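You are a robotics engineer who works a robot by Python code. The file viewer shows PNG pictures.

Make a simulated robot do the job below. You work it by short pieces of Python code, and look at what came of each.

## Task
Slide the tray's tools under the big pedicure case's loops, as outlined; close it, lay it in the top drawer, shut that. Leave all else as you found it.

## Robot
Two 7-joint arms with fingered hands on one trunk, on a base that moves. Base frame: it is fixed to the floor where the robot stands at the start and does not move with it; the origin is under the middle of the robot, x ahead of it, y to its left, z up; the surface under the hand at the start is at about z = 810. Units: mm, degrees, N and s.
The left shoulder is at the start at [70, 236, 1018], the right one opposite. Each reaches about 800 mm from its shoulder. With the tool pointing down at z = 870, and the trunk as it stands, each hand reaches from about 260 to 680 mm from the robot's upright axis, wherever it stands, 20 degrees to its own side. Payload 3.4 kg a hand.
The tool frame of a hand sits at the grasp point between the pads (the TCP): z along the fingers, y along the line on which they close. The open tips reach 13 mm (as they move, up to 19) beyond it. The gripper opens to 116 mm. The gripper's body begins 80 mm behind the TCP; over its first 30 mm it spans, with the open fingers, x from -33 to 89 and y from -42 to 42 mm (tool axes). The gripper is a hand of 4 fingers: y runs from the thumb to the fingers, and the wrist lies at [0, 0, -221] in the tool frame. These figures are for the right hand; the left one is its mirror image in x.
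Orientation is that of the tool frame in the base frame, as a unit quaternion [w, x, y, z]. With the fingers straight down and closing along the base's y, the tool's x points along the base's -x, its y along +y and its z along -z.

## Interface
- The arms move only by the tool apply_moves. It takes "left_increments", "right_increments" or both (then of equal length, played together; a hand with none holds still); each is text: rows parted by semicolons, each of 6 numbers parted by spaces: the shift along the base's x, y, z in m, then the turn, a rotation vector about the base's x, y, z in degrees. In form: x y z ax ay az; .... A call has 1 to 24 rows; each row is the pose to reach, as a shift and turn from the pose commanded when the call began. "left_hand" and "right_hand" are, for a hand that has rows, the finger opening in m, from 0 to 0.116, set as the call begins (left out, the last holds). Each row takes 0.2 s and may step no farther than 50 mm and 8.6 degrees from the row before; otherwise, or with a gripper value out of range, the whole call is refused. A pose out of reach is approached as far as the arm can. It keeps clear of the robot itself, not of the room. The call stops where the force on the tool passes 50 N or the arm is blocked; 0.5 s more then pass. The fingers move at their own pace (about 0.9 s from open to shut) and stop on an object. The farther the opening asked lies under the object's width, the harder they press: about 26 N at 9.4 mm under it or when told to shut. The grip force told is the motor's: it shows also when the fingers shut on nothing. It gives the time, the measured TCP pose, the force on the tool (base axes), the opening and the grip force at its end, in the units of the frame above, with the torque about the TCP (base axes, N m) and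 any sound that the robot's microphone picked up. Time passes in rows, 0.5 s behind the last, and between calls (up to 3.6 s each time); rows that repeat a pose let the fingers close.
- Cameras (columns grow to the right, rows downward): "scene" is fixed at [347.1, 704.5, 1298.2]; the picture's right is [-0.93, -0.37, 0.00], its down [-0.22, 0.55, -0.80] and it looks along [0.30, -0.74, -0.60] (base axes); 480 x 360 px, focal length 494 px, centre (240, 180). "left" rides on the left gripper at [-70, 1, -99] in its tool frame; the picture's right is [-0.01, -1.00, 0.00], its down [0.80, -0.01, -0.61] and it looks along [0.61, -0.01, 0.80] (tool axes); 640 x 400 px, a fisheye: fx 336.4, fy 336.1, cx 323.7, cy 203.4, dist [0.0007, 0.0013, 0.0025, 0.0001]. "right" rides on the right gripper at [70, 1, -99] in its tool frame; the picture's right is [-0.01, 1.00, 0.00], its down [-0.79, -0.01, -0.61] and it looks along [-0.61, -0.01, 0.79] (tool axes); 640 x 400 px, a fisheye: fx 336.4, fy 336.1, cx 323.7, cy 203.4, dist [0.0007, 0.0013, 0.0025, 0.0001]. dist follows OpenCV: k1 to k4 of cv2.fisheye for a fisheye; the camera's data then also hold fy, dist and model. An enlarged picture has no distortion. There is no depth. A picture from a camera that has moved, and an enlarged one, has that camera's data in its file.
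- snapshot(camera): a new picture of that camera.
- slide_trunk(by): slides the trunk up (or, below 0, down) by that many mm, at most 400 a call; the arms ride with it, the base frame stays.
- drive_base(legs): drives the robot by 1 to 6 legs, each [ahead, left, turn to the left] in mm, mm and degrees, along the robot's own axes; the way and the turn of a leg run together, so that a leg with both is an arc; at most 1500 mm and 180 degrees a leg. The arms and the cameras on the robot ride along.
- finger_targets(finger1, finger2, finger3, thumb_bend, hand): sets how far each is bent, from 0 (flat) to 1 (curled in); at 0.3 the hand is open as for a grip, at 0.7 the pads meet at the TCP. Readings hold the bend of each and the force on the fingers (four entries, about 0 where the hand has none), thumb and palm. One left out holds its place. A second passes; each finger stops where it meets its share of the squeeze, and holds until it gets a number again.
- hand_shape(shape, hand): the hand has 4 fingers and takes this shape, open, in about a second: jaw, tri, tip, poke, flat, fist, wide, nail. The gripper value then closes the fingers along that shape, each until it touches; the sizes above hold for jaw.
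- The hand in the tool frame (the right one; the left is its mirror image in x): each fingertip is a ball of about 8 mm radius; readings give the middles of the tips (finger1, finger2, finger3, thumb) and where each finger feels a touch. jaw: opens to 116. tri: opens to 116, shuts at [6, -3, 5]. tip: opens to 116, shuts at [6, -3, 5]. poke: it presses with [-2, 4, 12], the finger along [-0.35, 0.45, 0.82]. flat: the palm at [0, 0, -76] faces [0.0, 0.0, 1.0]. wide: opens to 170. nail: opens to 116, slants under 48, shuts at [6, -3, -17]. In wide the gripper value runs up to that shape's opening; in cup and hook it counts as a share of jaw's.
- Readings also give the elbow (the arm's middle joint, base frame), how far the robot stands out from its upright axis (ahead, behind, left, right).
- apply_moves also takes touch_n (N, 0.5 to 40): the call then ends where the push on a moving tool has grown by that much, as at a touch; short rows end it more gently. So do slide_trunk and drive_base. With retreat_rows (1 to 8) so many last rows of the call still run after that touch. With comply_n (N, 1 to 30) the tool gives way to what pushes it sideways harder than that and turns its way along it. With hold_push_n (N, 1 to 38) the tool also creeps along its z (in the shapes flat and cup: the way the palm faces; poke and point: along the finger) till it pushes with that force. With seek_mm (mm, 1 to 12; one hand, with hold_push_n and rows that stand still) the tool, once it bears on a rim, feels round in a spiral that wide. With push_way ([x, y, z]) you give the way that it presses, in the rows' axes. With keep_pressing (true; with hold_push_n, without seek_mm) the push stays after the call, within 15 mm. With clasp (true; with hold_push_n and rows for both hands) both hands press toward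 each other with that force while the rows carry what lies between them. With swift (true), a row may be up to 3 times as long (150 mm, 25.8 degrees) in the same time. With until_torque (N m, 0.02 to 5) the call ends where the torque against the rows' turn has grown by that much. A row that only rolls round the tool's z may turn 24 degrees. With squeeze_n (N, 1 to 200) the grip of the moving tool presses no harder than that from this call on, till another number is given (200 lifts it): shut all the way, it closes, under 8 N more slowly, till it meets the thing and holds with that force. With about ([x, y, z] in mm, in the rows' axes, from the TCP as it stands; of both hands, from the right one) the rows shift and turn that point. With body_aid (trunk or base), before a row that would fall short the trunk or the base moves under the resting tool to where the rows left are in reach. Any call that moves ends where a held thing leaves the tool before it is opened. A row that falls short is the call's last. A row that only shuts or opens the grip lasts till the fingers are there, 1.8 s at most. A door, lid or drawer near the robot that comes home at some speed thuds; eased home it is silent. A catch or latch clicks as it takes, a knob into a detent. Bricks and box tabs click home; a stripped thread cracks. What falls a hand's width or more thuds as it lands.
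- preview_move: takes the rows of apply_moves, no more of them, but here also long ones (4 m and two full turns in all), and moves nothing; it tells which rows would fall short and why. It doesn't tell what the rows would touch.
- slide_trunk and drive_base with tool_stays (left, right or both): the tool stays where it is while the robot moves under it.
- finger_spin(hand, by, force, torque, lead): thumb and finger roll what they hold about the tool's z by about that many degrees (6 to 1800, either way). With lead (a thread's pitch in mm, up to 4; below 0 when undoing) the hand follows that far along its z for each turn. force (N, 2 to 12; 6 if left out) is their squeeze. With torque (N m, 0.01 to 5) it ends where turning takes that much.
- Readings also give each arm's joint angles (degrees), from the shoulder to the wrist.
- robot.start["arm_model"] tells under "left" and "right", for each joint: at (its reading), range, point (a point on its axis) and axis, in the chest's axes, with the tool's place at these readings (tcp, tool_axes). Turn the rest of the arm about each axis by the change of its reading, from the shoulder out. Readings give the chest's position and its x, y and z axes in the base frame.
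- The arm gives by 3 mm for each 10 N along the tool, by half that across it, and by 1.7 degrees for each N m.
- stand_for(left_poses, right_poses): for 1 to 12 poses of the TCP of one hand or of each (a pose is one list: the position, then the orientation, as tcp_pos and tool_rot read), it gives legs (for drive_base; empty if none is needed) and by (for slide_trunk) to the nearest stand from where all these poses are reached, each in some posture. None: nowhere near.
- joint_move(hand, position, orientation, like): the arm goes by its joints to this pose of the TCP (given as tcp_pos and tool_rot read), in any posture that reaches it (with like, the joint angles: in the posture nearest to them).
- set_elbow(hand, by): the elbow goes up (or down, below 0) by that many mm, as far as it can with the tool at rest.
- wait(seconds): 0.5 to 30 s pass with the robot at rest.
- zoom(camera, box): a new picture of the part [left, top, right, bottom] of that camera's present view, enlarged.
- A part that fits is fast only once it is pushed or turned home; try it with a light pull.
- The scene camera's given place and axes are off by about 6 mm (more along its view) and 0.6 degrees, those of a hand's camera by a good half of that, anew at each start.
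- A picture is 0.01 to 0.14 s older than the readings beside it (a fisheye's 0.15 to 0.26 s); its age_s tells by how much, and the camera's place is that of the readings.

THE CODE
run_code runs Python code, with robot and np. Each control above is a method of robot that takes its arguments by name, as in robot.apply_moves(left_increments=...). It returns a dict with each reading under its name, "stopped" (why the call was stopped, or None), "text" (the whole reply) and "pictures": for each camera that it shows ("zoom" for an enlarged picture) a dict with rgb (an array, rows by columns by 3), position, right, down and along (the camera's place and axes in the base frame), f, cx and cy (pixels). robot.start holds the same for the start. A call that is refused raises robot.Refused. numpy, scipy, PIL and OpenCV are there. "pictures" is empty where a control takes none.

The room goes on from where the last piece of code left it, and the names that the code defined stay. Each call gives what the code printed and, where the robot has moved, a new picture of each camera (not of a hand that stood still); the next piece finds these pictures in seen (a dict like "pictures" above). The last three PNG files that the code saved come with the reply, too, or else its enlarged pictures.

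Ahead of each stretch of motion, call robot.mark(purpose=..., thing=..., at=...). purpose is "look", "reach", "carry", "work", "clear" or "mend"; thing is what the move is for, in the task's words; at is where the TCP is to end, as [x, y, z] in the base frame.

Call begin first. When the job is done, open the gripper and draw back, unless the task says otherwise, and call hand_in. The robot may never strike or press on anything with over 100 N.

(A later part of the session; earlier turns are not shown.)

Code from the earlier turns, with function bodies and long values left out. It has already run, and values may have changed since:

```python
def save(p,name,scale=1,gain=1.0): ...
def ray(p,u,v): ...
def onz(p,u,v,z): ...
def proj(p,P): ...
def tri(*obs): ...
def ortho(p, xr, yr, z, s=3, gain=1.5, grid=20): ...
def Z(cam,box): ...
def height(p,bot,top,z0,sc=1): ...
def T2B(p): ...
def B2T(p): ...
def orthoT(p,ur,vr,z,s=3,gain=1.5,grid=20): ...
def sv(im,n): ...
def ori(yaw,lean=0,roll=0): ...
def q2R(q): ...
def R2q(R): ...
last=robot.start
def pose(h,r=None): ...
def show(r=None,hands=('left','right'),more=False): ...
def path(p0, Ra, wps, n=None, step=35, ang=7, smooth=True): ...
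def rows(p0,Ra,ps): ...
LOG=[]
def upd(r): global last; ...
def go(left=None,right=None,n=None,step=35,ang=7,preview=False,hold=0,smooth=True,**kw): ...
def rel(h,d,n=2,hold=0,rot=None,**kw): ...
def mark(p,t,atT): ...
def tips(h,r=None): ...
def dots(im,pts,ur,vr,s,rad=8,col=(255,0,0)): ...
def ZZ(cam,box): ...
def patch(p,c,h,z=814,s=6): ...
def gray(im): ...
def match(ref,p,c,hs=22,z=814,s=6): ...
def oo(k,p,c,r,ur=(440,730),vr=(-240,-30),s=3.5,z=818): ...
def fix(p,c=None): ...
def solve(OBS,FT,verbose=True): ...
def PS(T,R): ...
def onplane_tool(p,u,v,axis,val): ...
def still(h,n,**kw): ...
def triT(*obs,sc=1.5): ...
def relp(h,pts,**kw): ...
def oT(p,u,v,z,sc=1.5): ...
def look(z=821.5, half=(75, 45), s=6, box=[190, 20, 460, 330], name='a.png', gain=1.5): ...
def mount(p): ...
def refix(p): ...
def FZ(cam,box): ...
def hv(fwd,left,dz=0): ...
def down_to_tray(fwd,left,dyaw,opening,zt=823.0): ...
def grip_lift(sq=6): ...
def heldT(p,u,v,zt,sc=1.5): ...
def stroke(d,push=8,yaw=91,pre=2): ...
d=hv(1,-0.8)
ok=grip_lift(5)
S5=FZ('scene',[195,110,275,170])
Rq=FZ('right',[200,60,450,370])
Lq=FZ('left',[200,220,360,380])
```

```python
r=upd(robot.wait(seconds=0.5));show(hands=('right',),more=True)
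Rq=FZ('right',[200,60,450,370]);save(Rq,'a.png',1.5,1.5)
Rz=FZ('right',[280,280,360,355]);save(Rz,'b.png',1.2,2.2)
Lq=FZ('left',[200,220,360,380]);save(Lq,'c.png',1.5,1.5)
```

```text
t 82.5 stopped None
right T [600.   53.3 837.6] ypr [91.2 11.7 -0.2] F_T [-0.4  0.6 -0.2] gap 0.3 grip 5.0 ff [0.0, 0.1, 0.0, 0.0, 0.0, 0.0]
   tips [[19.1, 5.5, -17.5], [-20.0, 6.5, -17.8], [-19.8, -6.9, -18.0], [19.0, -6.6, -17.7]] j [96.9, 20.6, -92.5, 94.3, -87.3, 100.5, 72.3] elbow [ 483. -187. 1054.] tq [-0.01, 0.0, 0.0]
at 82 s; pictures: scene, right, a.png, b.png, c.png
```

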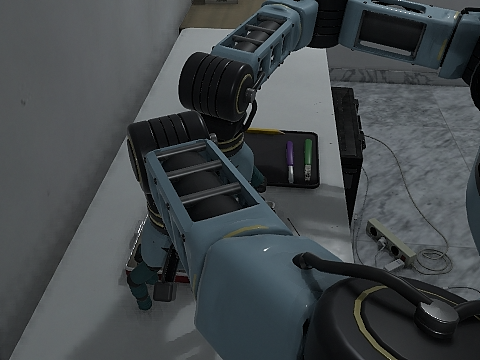

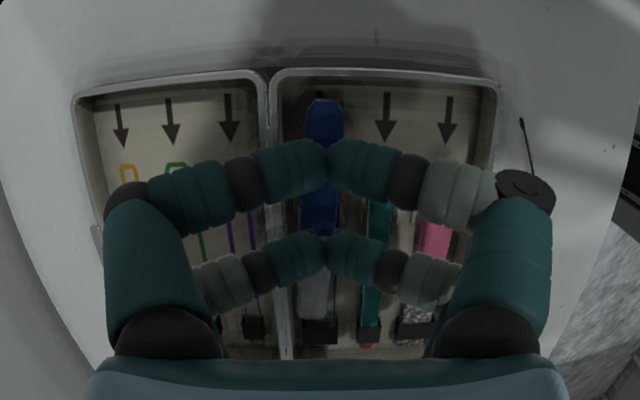

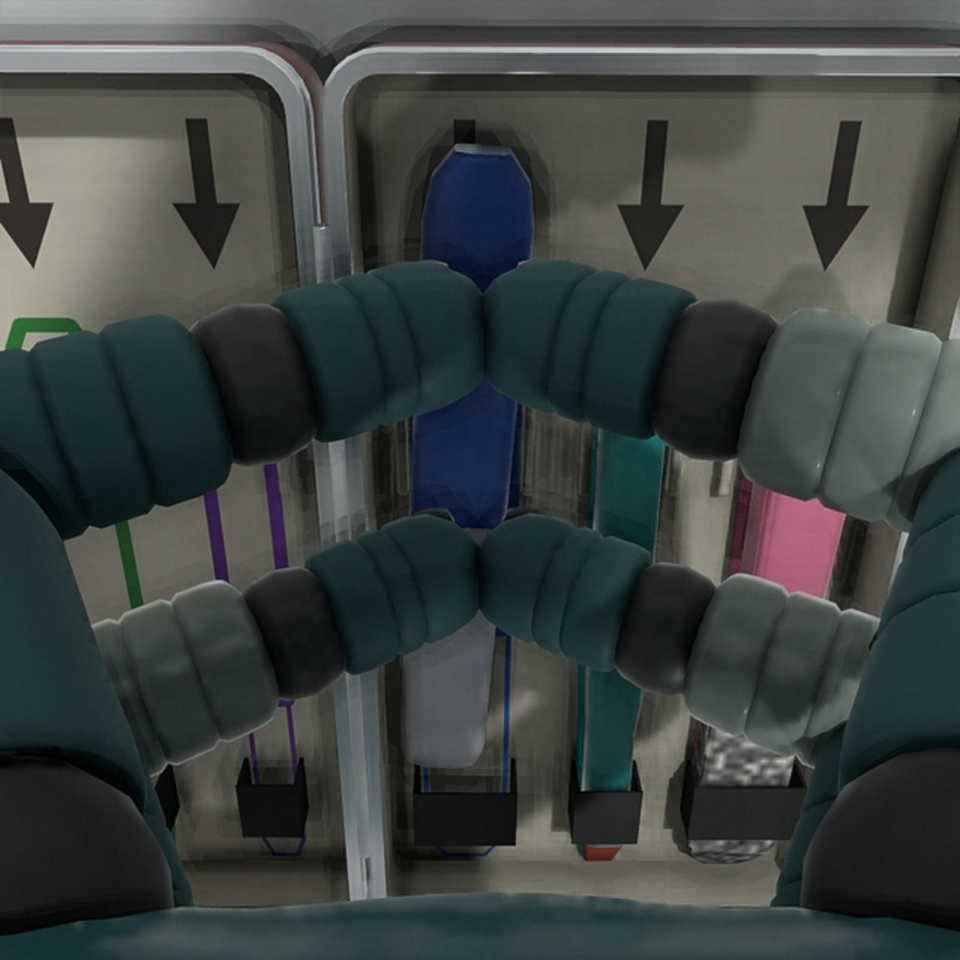

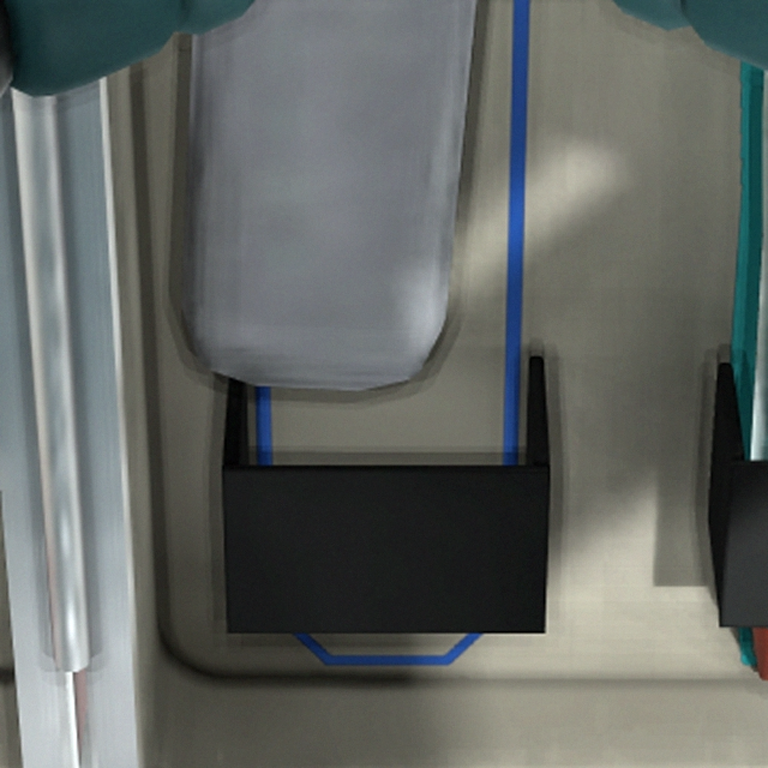

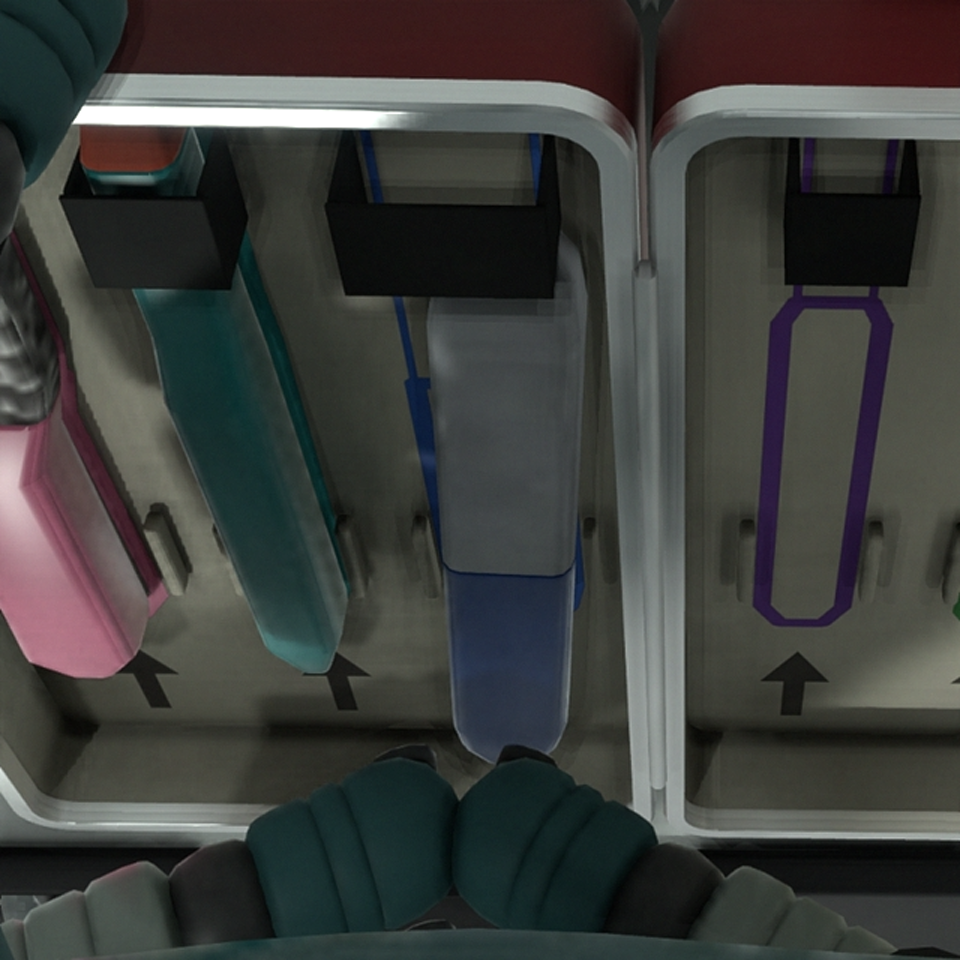

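```python
print('rear',oT(Rq,484,152,822),'tip',oT(Rq,442,745,822),'arrow',oT(Rq,465,120,813.6),'outline tip',oT(Rq,466,854,813.6),'loop',oT(Rq,465,792,822.6),'outl rear',oT(Rq,45,325,813.6))
mark('mend','blue buffer',(599,93,841))
go(right=[((599.5,75,856),ori(88,-12))],n=2)
upd(robot.hand_shape(shape='tip',hand='right'));show(hands=('right',))
go(right=[((599.2,90,856),ori(87.5,-12)),((599.2,92,850),ori(87.5,-12))],n=4,right_hand=0.0);show(hands=('right',))
Rq=FZ('right',[200,40,450,350]);save(Rq,'a.png',1.5,1.5)
Lq=FZ('left',[200,220,360,380]);save(Lq,'c.png',1.5,1.5)
```

```text
rear [599.5  25.4 822. ] tip [605.8 132.1 822. ] arrow [602.1  22.2 813.6] outline tip [601.2 170.8 813.6] loop [601.5 143.4 822.6] outl rear [667.9  53.4 813.6]
t 84.1 stopped None
right T [597.2  55.7 843.1] ypr [91.  11.4 -0.4] F_T [-0.7  0.4 12.8] gap 81.6 grip 0.1 ff [0.1, 16.1, 17.3, 0.0, 0.0, 0.0]
t 86.4 stopped None
right T [601.1  89.8 843.3] ypr [87.6 12.3  0.4] F_T [-0.8 -0.6  0.5] gap 39.4 grip 0.1 ff [0.0, 0.1, 0.1, 0.1, 0.0, 0.0]
  | right joints allow a turn about the tool's z of: [100.0, -240.0]
at 87 s; pictures: scene, right, a.png, c.png
```

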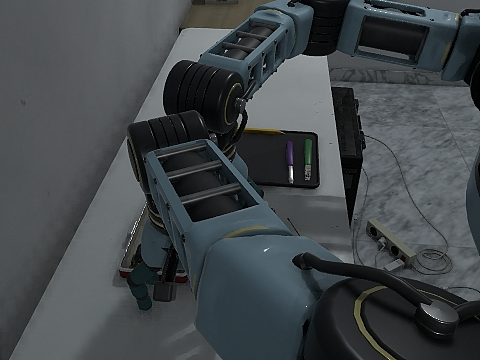

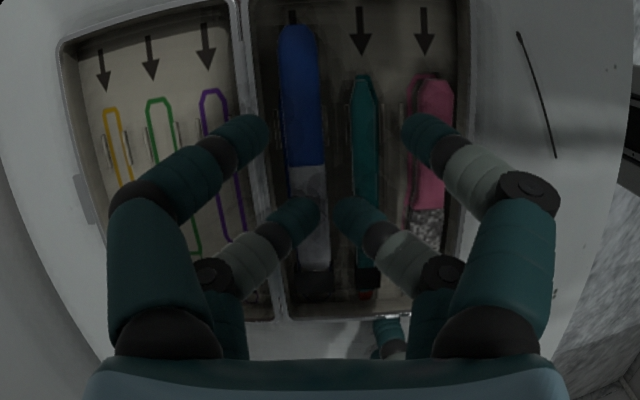

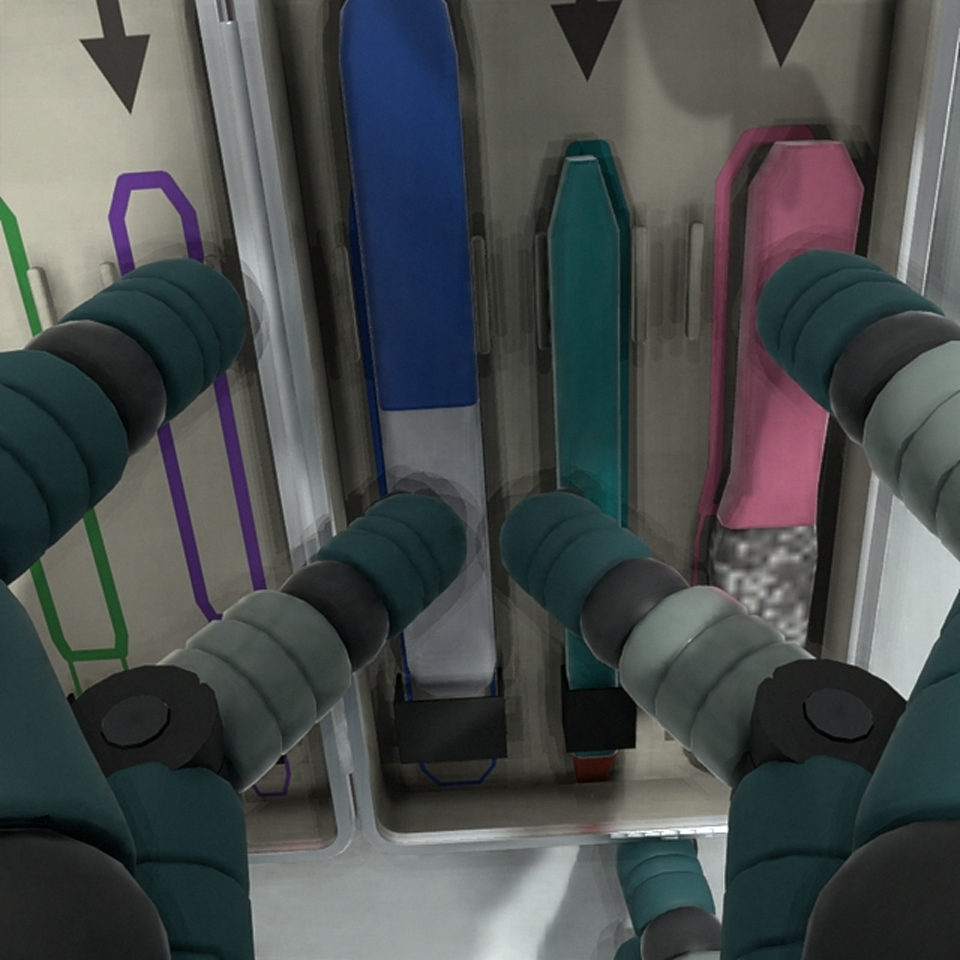

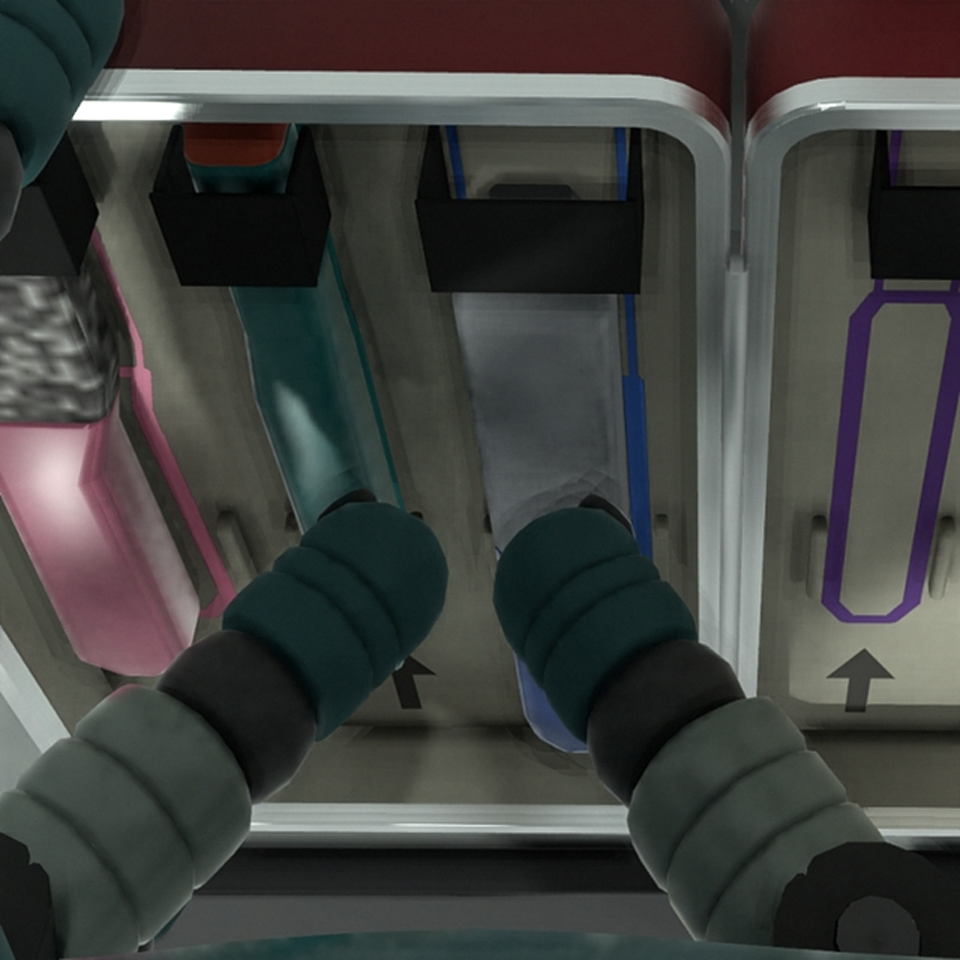

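```python
print(LOG[-3]['stopped'],B2T(LOG[-3]['right_tcp_pos']));show(more=True)
Rq=FZ('right',[170,0,470,350]);save(Rq,'a.png',1.5,1.5)
sv(dots(orthoT(Rq,(520,730),(0,200),813.6,s=4.5),tips('right'),(520,730),(0,200),4.5),'b.png')
sv(dots(orthoT(Rq,(520,730),(0,200),822.5,s=4.5),tips('right'),(520,730),(0,200),4.5),'c.png')
```

```text
stopped in row 1 (right hand): the held thing left the tool; the commanded pose is now the measured one [599.24  52.54 838.5 ]
t 86.4 stopped None
left T [620.2 204.4 827.7] ypr [91.1  5.9  0.2] F_T [-0.3 -0.5  0.8] gap 84.6 grip 0.0 ff [0.1, 0.1, 0.1, 0.0, 0.1, 0.0]
   tips [[-18.9, 50.0, 5.1], [19.2, 49.8, 4.3], [18.7, -50.0, 5.2], [-18.8, -49.9, 4.8]] j [108.7, 32.3, -108.1, 98.3, -72.7, 74.9, 62.6] elbow [ 449.  480. 1097.] tq [0.0, 0.03, -0.02]
right T [601.1  89.8 843.3] ypr [87.6 12.3  0.4] F_T [-0.8 -0.6  0.5] gap 39.4 grip 0.1 ff [0.0, 0.1, 0.1, 0.1, 0.0, 0.0]
   tips [[18.9, 42.4, 5.2], [-18.7, 11.0, 5.2], [-19.1, -8.9, 4.8], [19.3, -34.1, 4.8]] j [97.1, 12.6, -91.8, 86.2, -85.7, 102.0, 75.7] elbow [ 490. -147. 1056.] tq [0.01, 0.0, -0.02]
  | right joints allow a turn about the tool's z of: [100.0, -240.0]
at 88 s; pictures: a.png, b.png, c.png
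```

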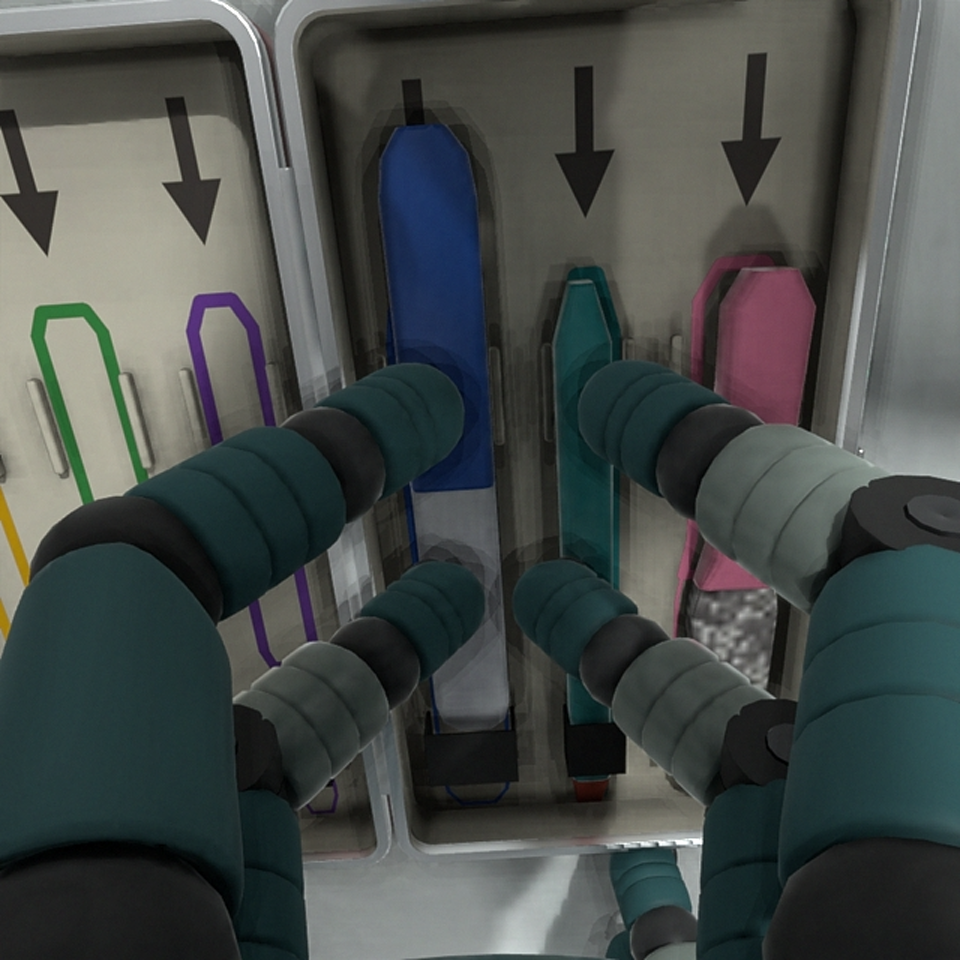

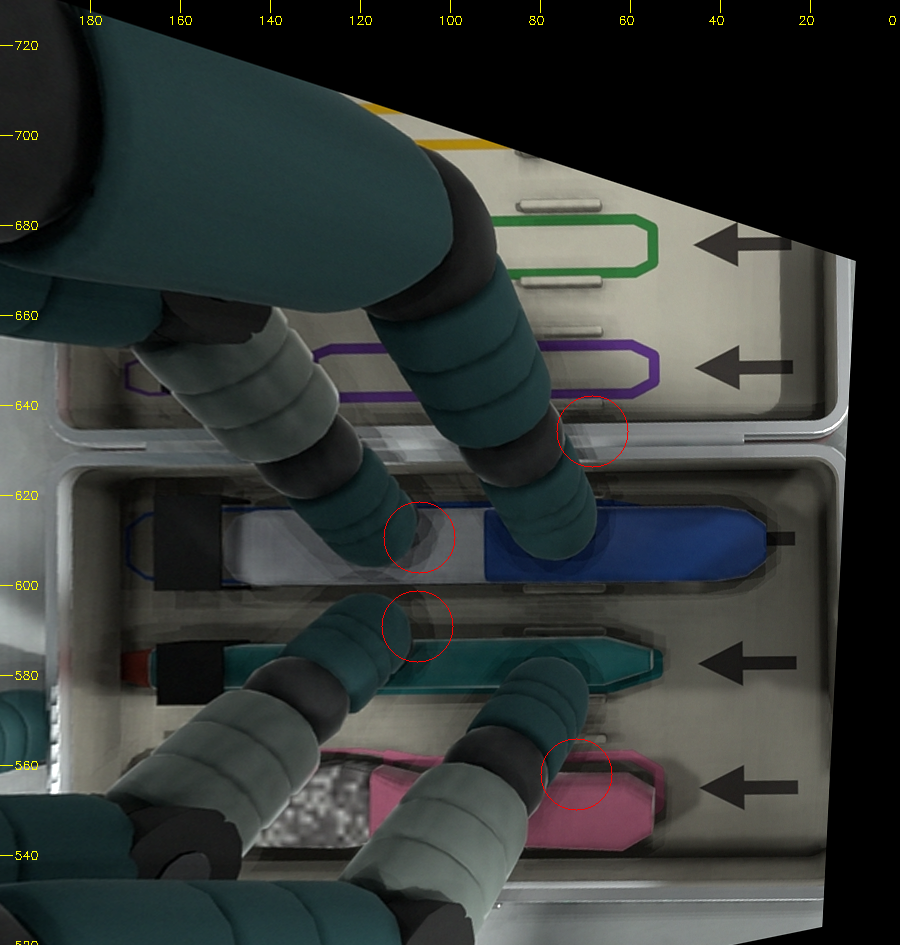

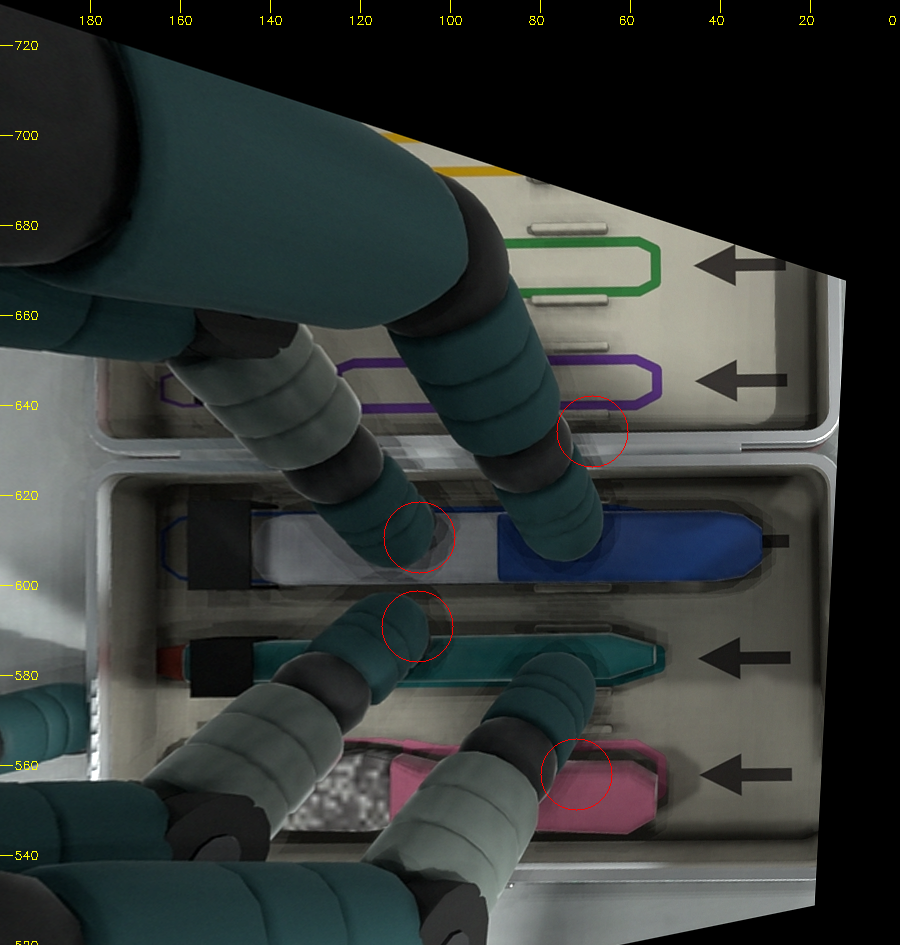

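```python
mark('work','blue buffer under its loop',(607,92,842))
go(right=[((604,80,849),ori(89.5,-12)),((607.7,66,848),ori(91,-12))],n=4,right_hand=0.0,squeeze_n=10);show(hands=('right',),more=True)
assert last['stopped'] is None
rel('right',(0,0,-12),n=5,touch_n=2.5);show(hands=('right',))
Rq=FZ('right',[200,40,450,350]);save(Rq,'a.png',1.5,1.5)
```

```text
t 89.4 stopped None
right T [607.1  64.3 848.2] ypr [90.9 12.1 -0.1] F_T [ 0.5  0.8 -0.2] gap 0.0 grip 10.1 ff [0.0, 0.0, 0.1, 0.0, 0.0, 0.0]
   tips [[19.1, 6.5, 4.6], [-18.8, 5.6, 3.0], [-19.2, -5.8, 3.6], [19.6, -2.8, 4.4]] j [97.7, 17.3, -91.8, 89.8, -86.7, 101.9, 71.0] elbow [ 485. -170. 1059.] tq [0.0, -0.02, 0.02]
  | right joints allow a turn about the tool's z of: [100.0, -240.0]
t 91.1 stopped stopped in row 5 (right hand): the force on the tool changed by as much as was asked; the commanded pose now lies on the row's line, as far along as the tool got
right T [607.3  65.8 839.1] ypr [90.9 12.1 -0.1] F_T [0.7 0.6 0.7] gap 0.0 grip 9.9 ff [0.0, 0.0, 0.0, 0.1, 0.0, 0.1]
  | right joints allow a turn about the tool's z of: [100.0, -240.0]
  | stopped in row 5 (right hand): the force on the tool changed by as much as was asked; the commanded pose now lies on the row's line, as far along as the tool got
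at 91 s; pictures: scene, right, a.png
```

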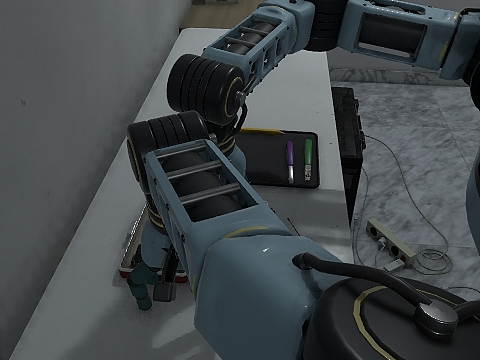

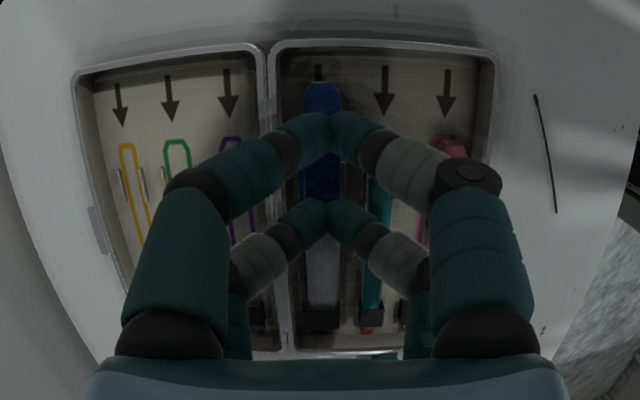

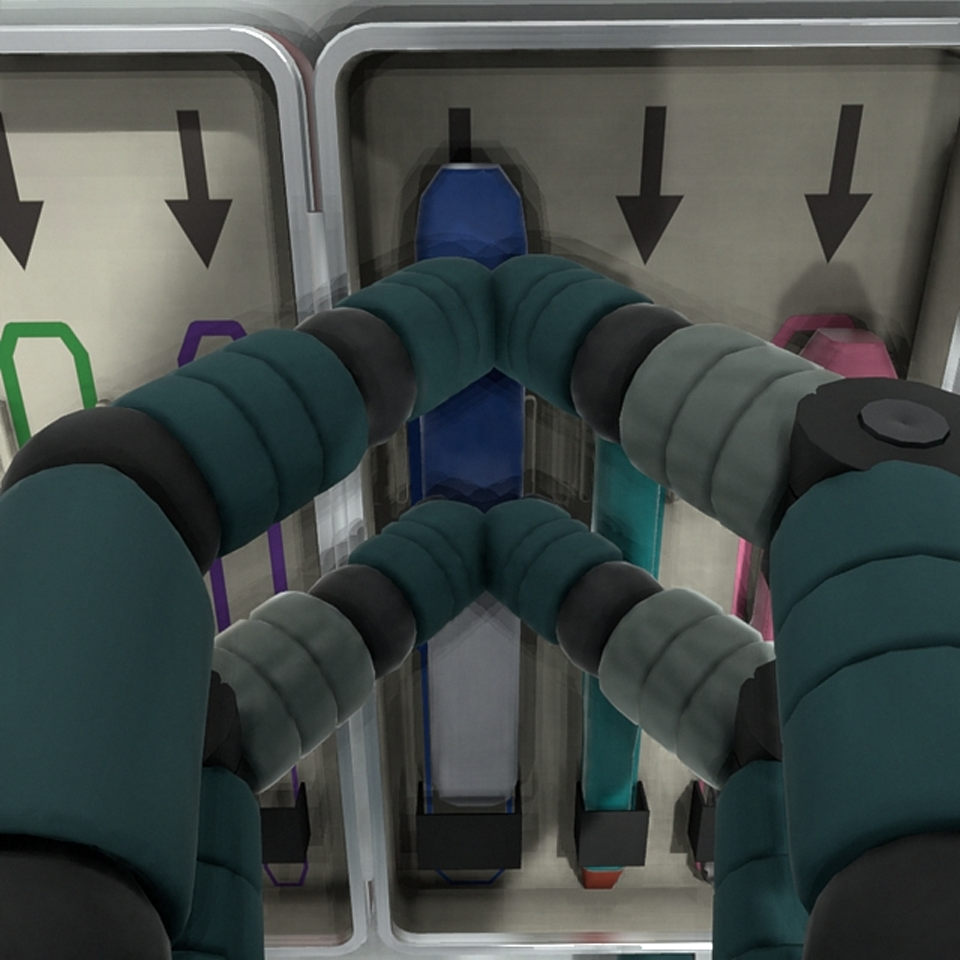

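```python
stroke(26);show()
Rq=FZ('right',[200,40,450,350]);save(Rq,'a.png',1.5,1.5)
```

```text
t 93.9 stopped None
left T [619.8 204.3 827.9] ypr [91.   5.9  0.1] F_T [-0.  -0.1 -1. ] gap 84.4 grip 0.0 ff [0.0, 0.5, 0.1, 0.0, 0.0, 0.0]
right T [607.4  89.9 837.6] ypr [90.8 11.7 -0.1] F_T [ 0.9 -2.8  8.5] gap 0.0 grip 9.9 ff [0.0, 0.0, 17.5, 0.0, 0.1, 0.0]
  | right joints allow a turn about the tool's z of: [100.0, -240.0]
at 94 s; pictures: scene, right, a.png
```

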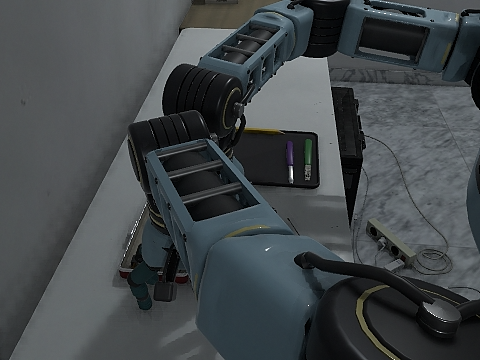

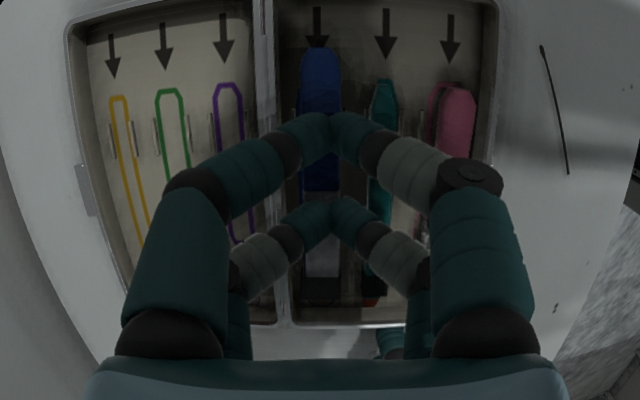

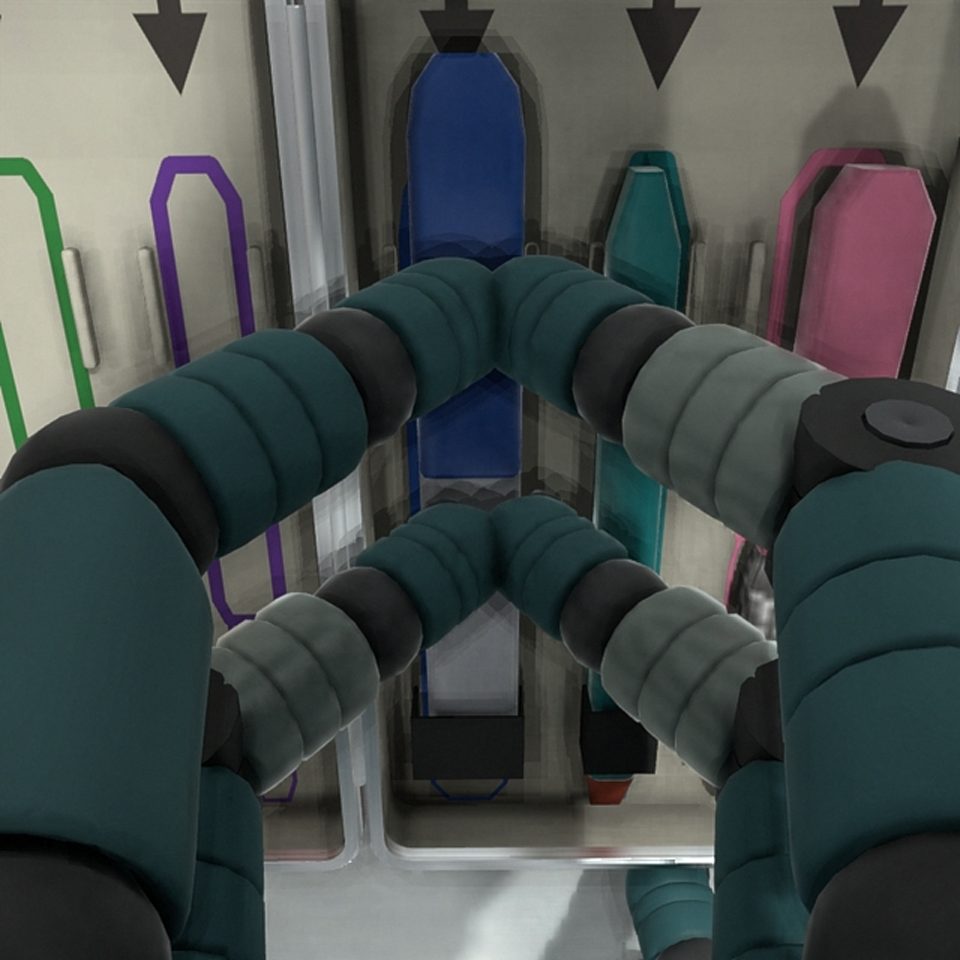

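```python
a=oT(Rq,466,53,822.5);b=oT(Rq,197,165,813.6);print(a,b)
mark('work','blue buffer under its loop',(606,27,833))
go(right=[((607,84,844),ori(91,-12)),((606.5,18,844),ori(91,-12)),((606.3,a[1]-10.5-17.5,841),ori(91,-12))],n=5);show(hands=('right',))
assert last['stopped'] is None
rel('right',(0,0,832.5-B2T(pose('right')[0])[2]),n=3,touch_n=2.5);show(hands=('right',));print(tips('right'))
Rq=FZ('right',[200,60,450,370]);save(Rq,'a.png',1.5,1.5)
Lq=FZ('left',[220,240,360,380]);save(Lq,'c.png',1.5,1.5)
```

```text
[609.1  41.2 822.5] [647.   55.3 813.6]
t 95.4 stopped None
right T [605.1  14.  839.5] ypr [91.  12.  -0.1] F_T [-0.3 -0.8 -0.8] gap 0.0 grip 10.1 ff [0.0, 0.0, 0.1, 0.0, 0.0, 0.0]
  | right joints allow a turn about the tool's z of: [100.0, -240.0]
t 96.4 stopped None
right T [606.4  14.  832.3] ypr [91.  12.1  0. ] F_T [-0.4  0.  -0.4] gap 0.0 grip 10.1 ff [0.1, 0.0, 0.1, 0.0, 0.1, 0.0]
  | right joints allow a turn about the tool's z of: [100.0, -240.0]
[[598.38  -5.93 832.05]
 [599.3   31.84 825.89]
 [610.4   32.2  826.16]
 [609.58  -6.02 832.11]]
at 96 s; pictures: scene, right, a.png, c.png
```

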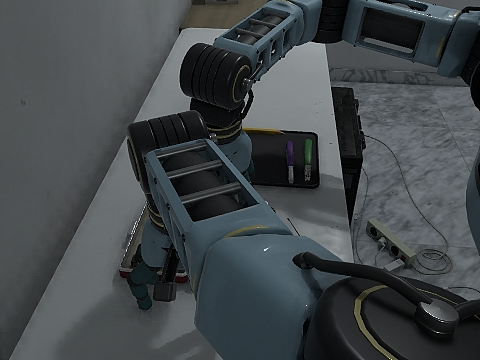

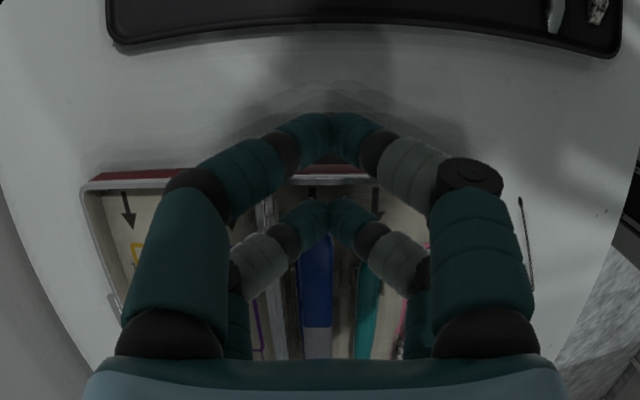

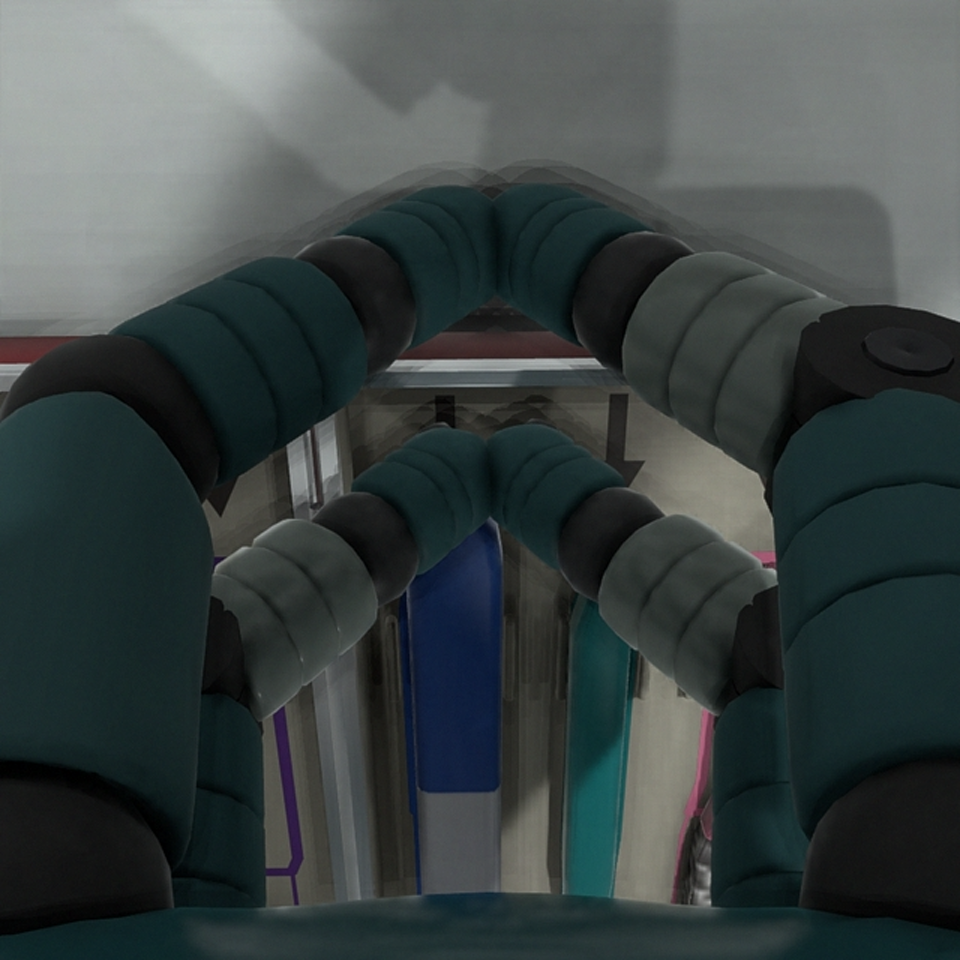

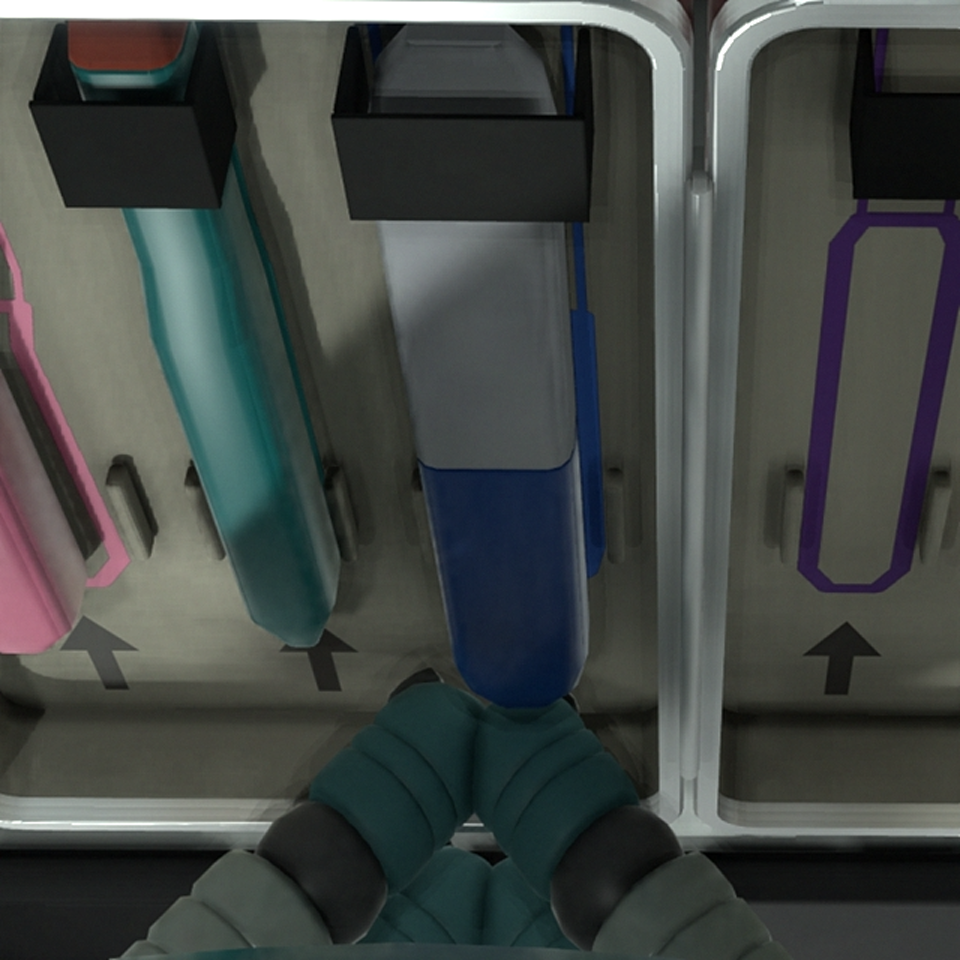

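```python
p0=B2T(pose('right')[0])
Wp=[(p0+[0,3,2.2],ori(91,-21)),(p0+[-0.1,8,2.3],ori(91,-22)),(p0+[-0.3,18.3,2.3],ori(91,-22))]
go(right=Wp,step=3.5,ang=4,smooth=False,preview=True)
go(right=Wp,step=3.5,ang=4,smooth=False,touch_n=7);show()
Rq=FZ('right',[200,60,450,370]);save(Rq,'a.png',1.5,1.5)
Lq=FZ('left',[220,240,360,380]);save(Lq,'c.png',1.5,1.5)
```

```text
7 every row is in reach
right fingertips at the last pose, as now bent (base frame): [[575.0, 163.0, 838.0], [567.0, 198.0, 824.0], [577.0, 201.0, 824.0], [586.0, 166.0, 838.0]]
t 98.4 stopped None
left T [620.2 204.6 827.8] ypr [91.   5.9  0.2] F_T [ 0.5  2.4 -0.5] gap 84.7 grip 0.1 ff [0.0, 1.5, 0.8, 0.1, 0.1, 0.0]
right T [605.9  32.4 836. ] ypr [90.9 22.1 -0.1] F_T [ 0.6 -2.9  1.4] gap 0.0 grip 10.0 ff [0.0, 0.0, 0.0, 0.0, 0.0, 0.0]
  | right joints allow a turn about the tool's z of: [100.0, -240.0]
at 98 s; pictures: scene, right, a.png, c.png
```

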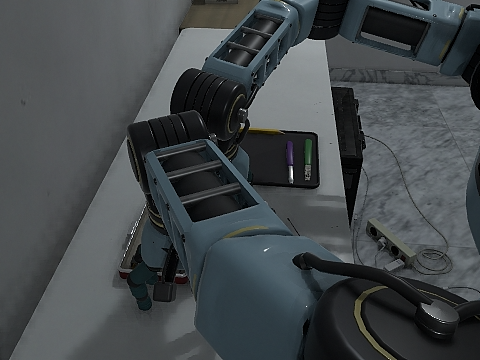

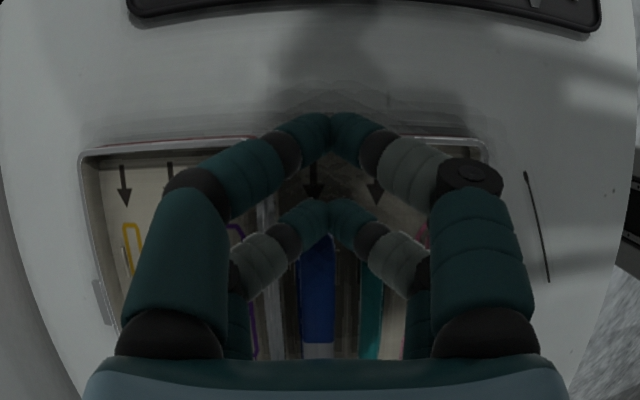

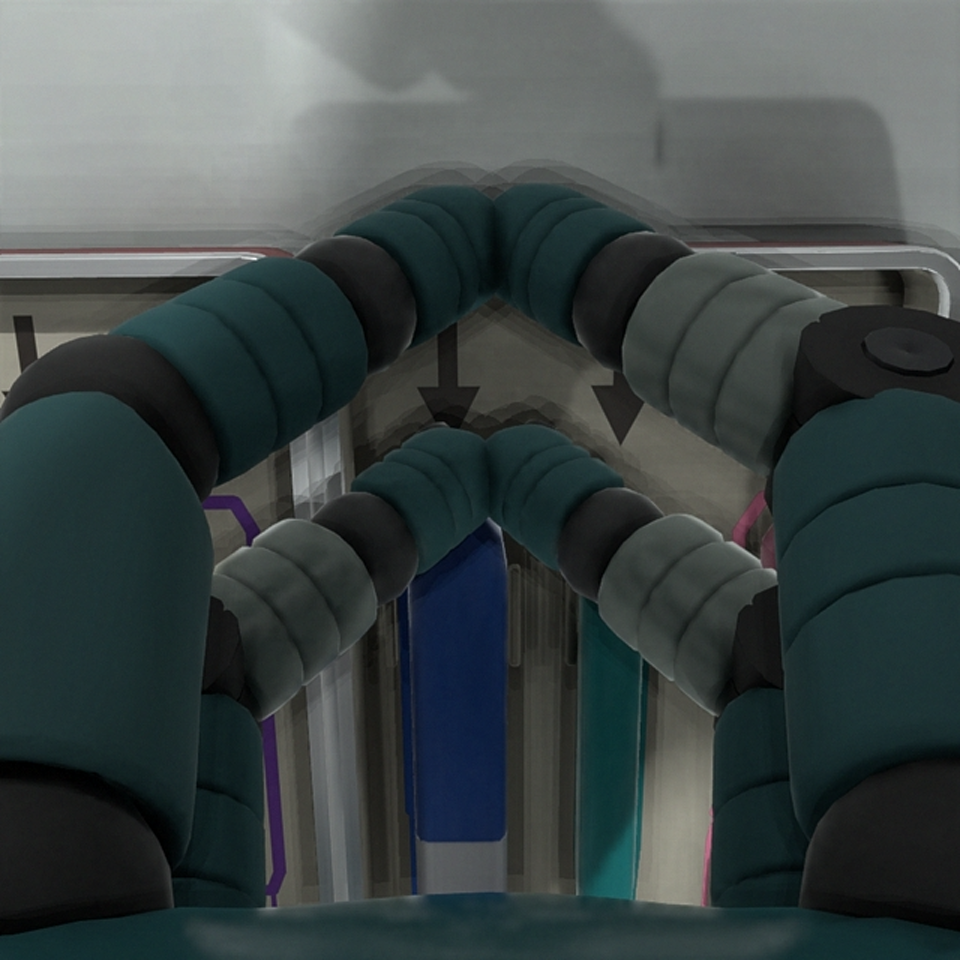

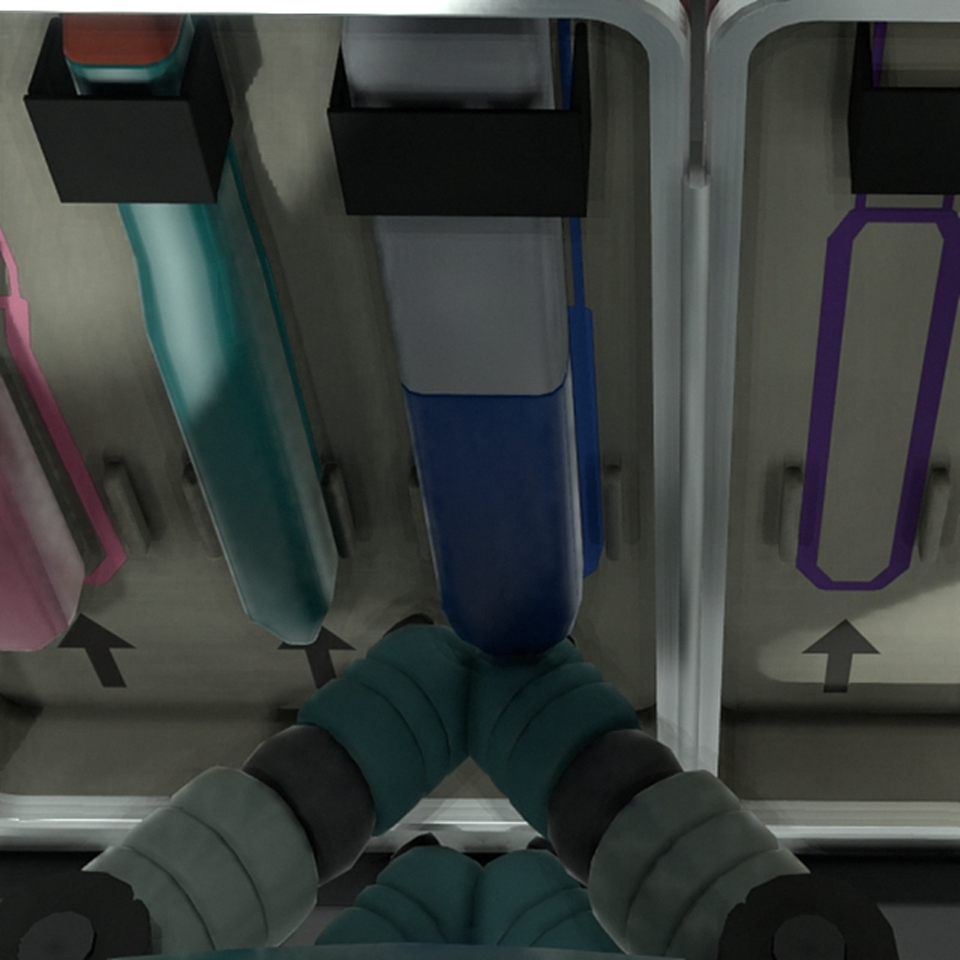

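```python
j,e=triT((Rq,461,841),(Lq,486,394));o=oT(Lq,582,311,813.6);print(j,e,o, 'teal rear',oT(Lq,300,644,822.6),'blue rear',oT(Lq,510,655,j[2]),'outline rear',oT(Lq,852,585,813.6))
rel('right',(0,2.0,0),n=2,touch_n=3.5);show()
Lq=FZ('left',[220,240,360,380]);save(Lq,'c.png',1.5,1.5)
```

```text
[608.7 115.8 821.7] [0.2, 0.2] [617.5 117.3 813.6] teal rear [585.   61.2 822.6] blue rear [608.5  56.9 821.7] outline rear [648.2  58.5 813.6]
t 99.3 stopped None
left T [621.1 204.3 827.5] ypr [91.   5.9  0.2] F_T [-0.4  4.9 -0.4] gap 84.2 grip 0.0 ff [0.0, 3.0, 1.6, 0.0, 0.1, 0.1]
right T [604.5  33.  834.7] ypr [91.  22.2 -0.1] F_T [ 0.6 -6.5  1.7] gap 0.0 grip 10.1 ff [0.0, 0.0, 0.0, 0.0, 0.1, 0.0]
  | right joints allow a turn about the tool's z of: [100.0, -240.0]
at 99 s; pictures: scene, c.png
```

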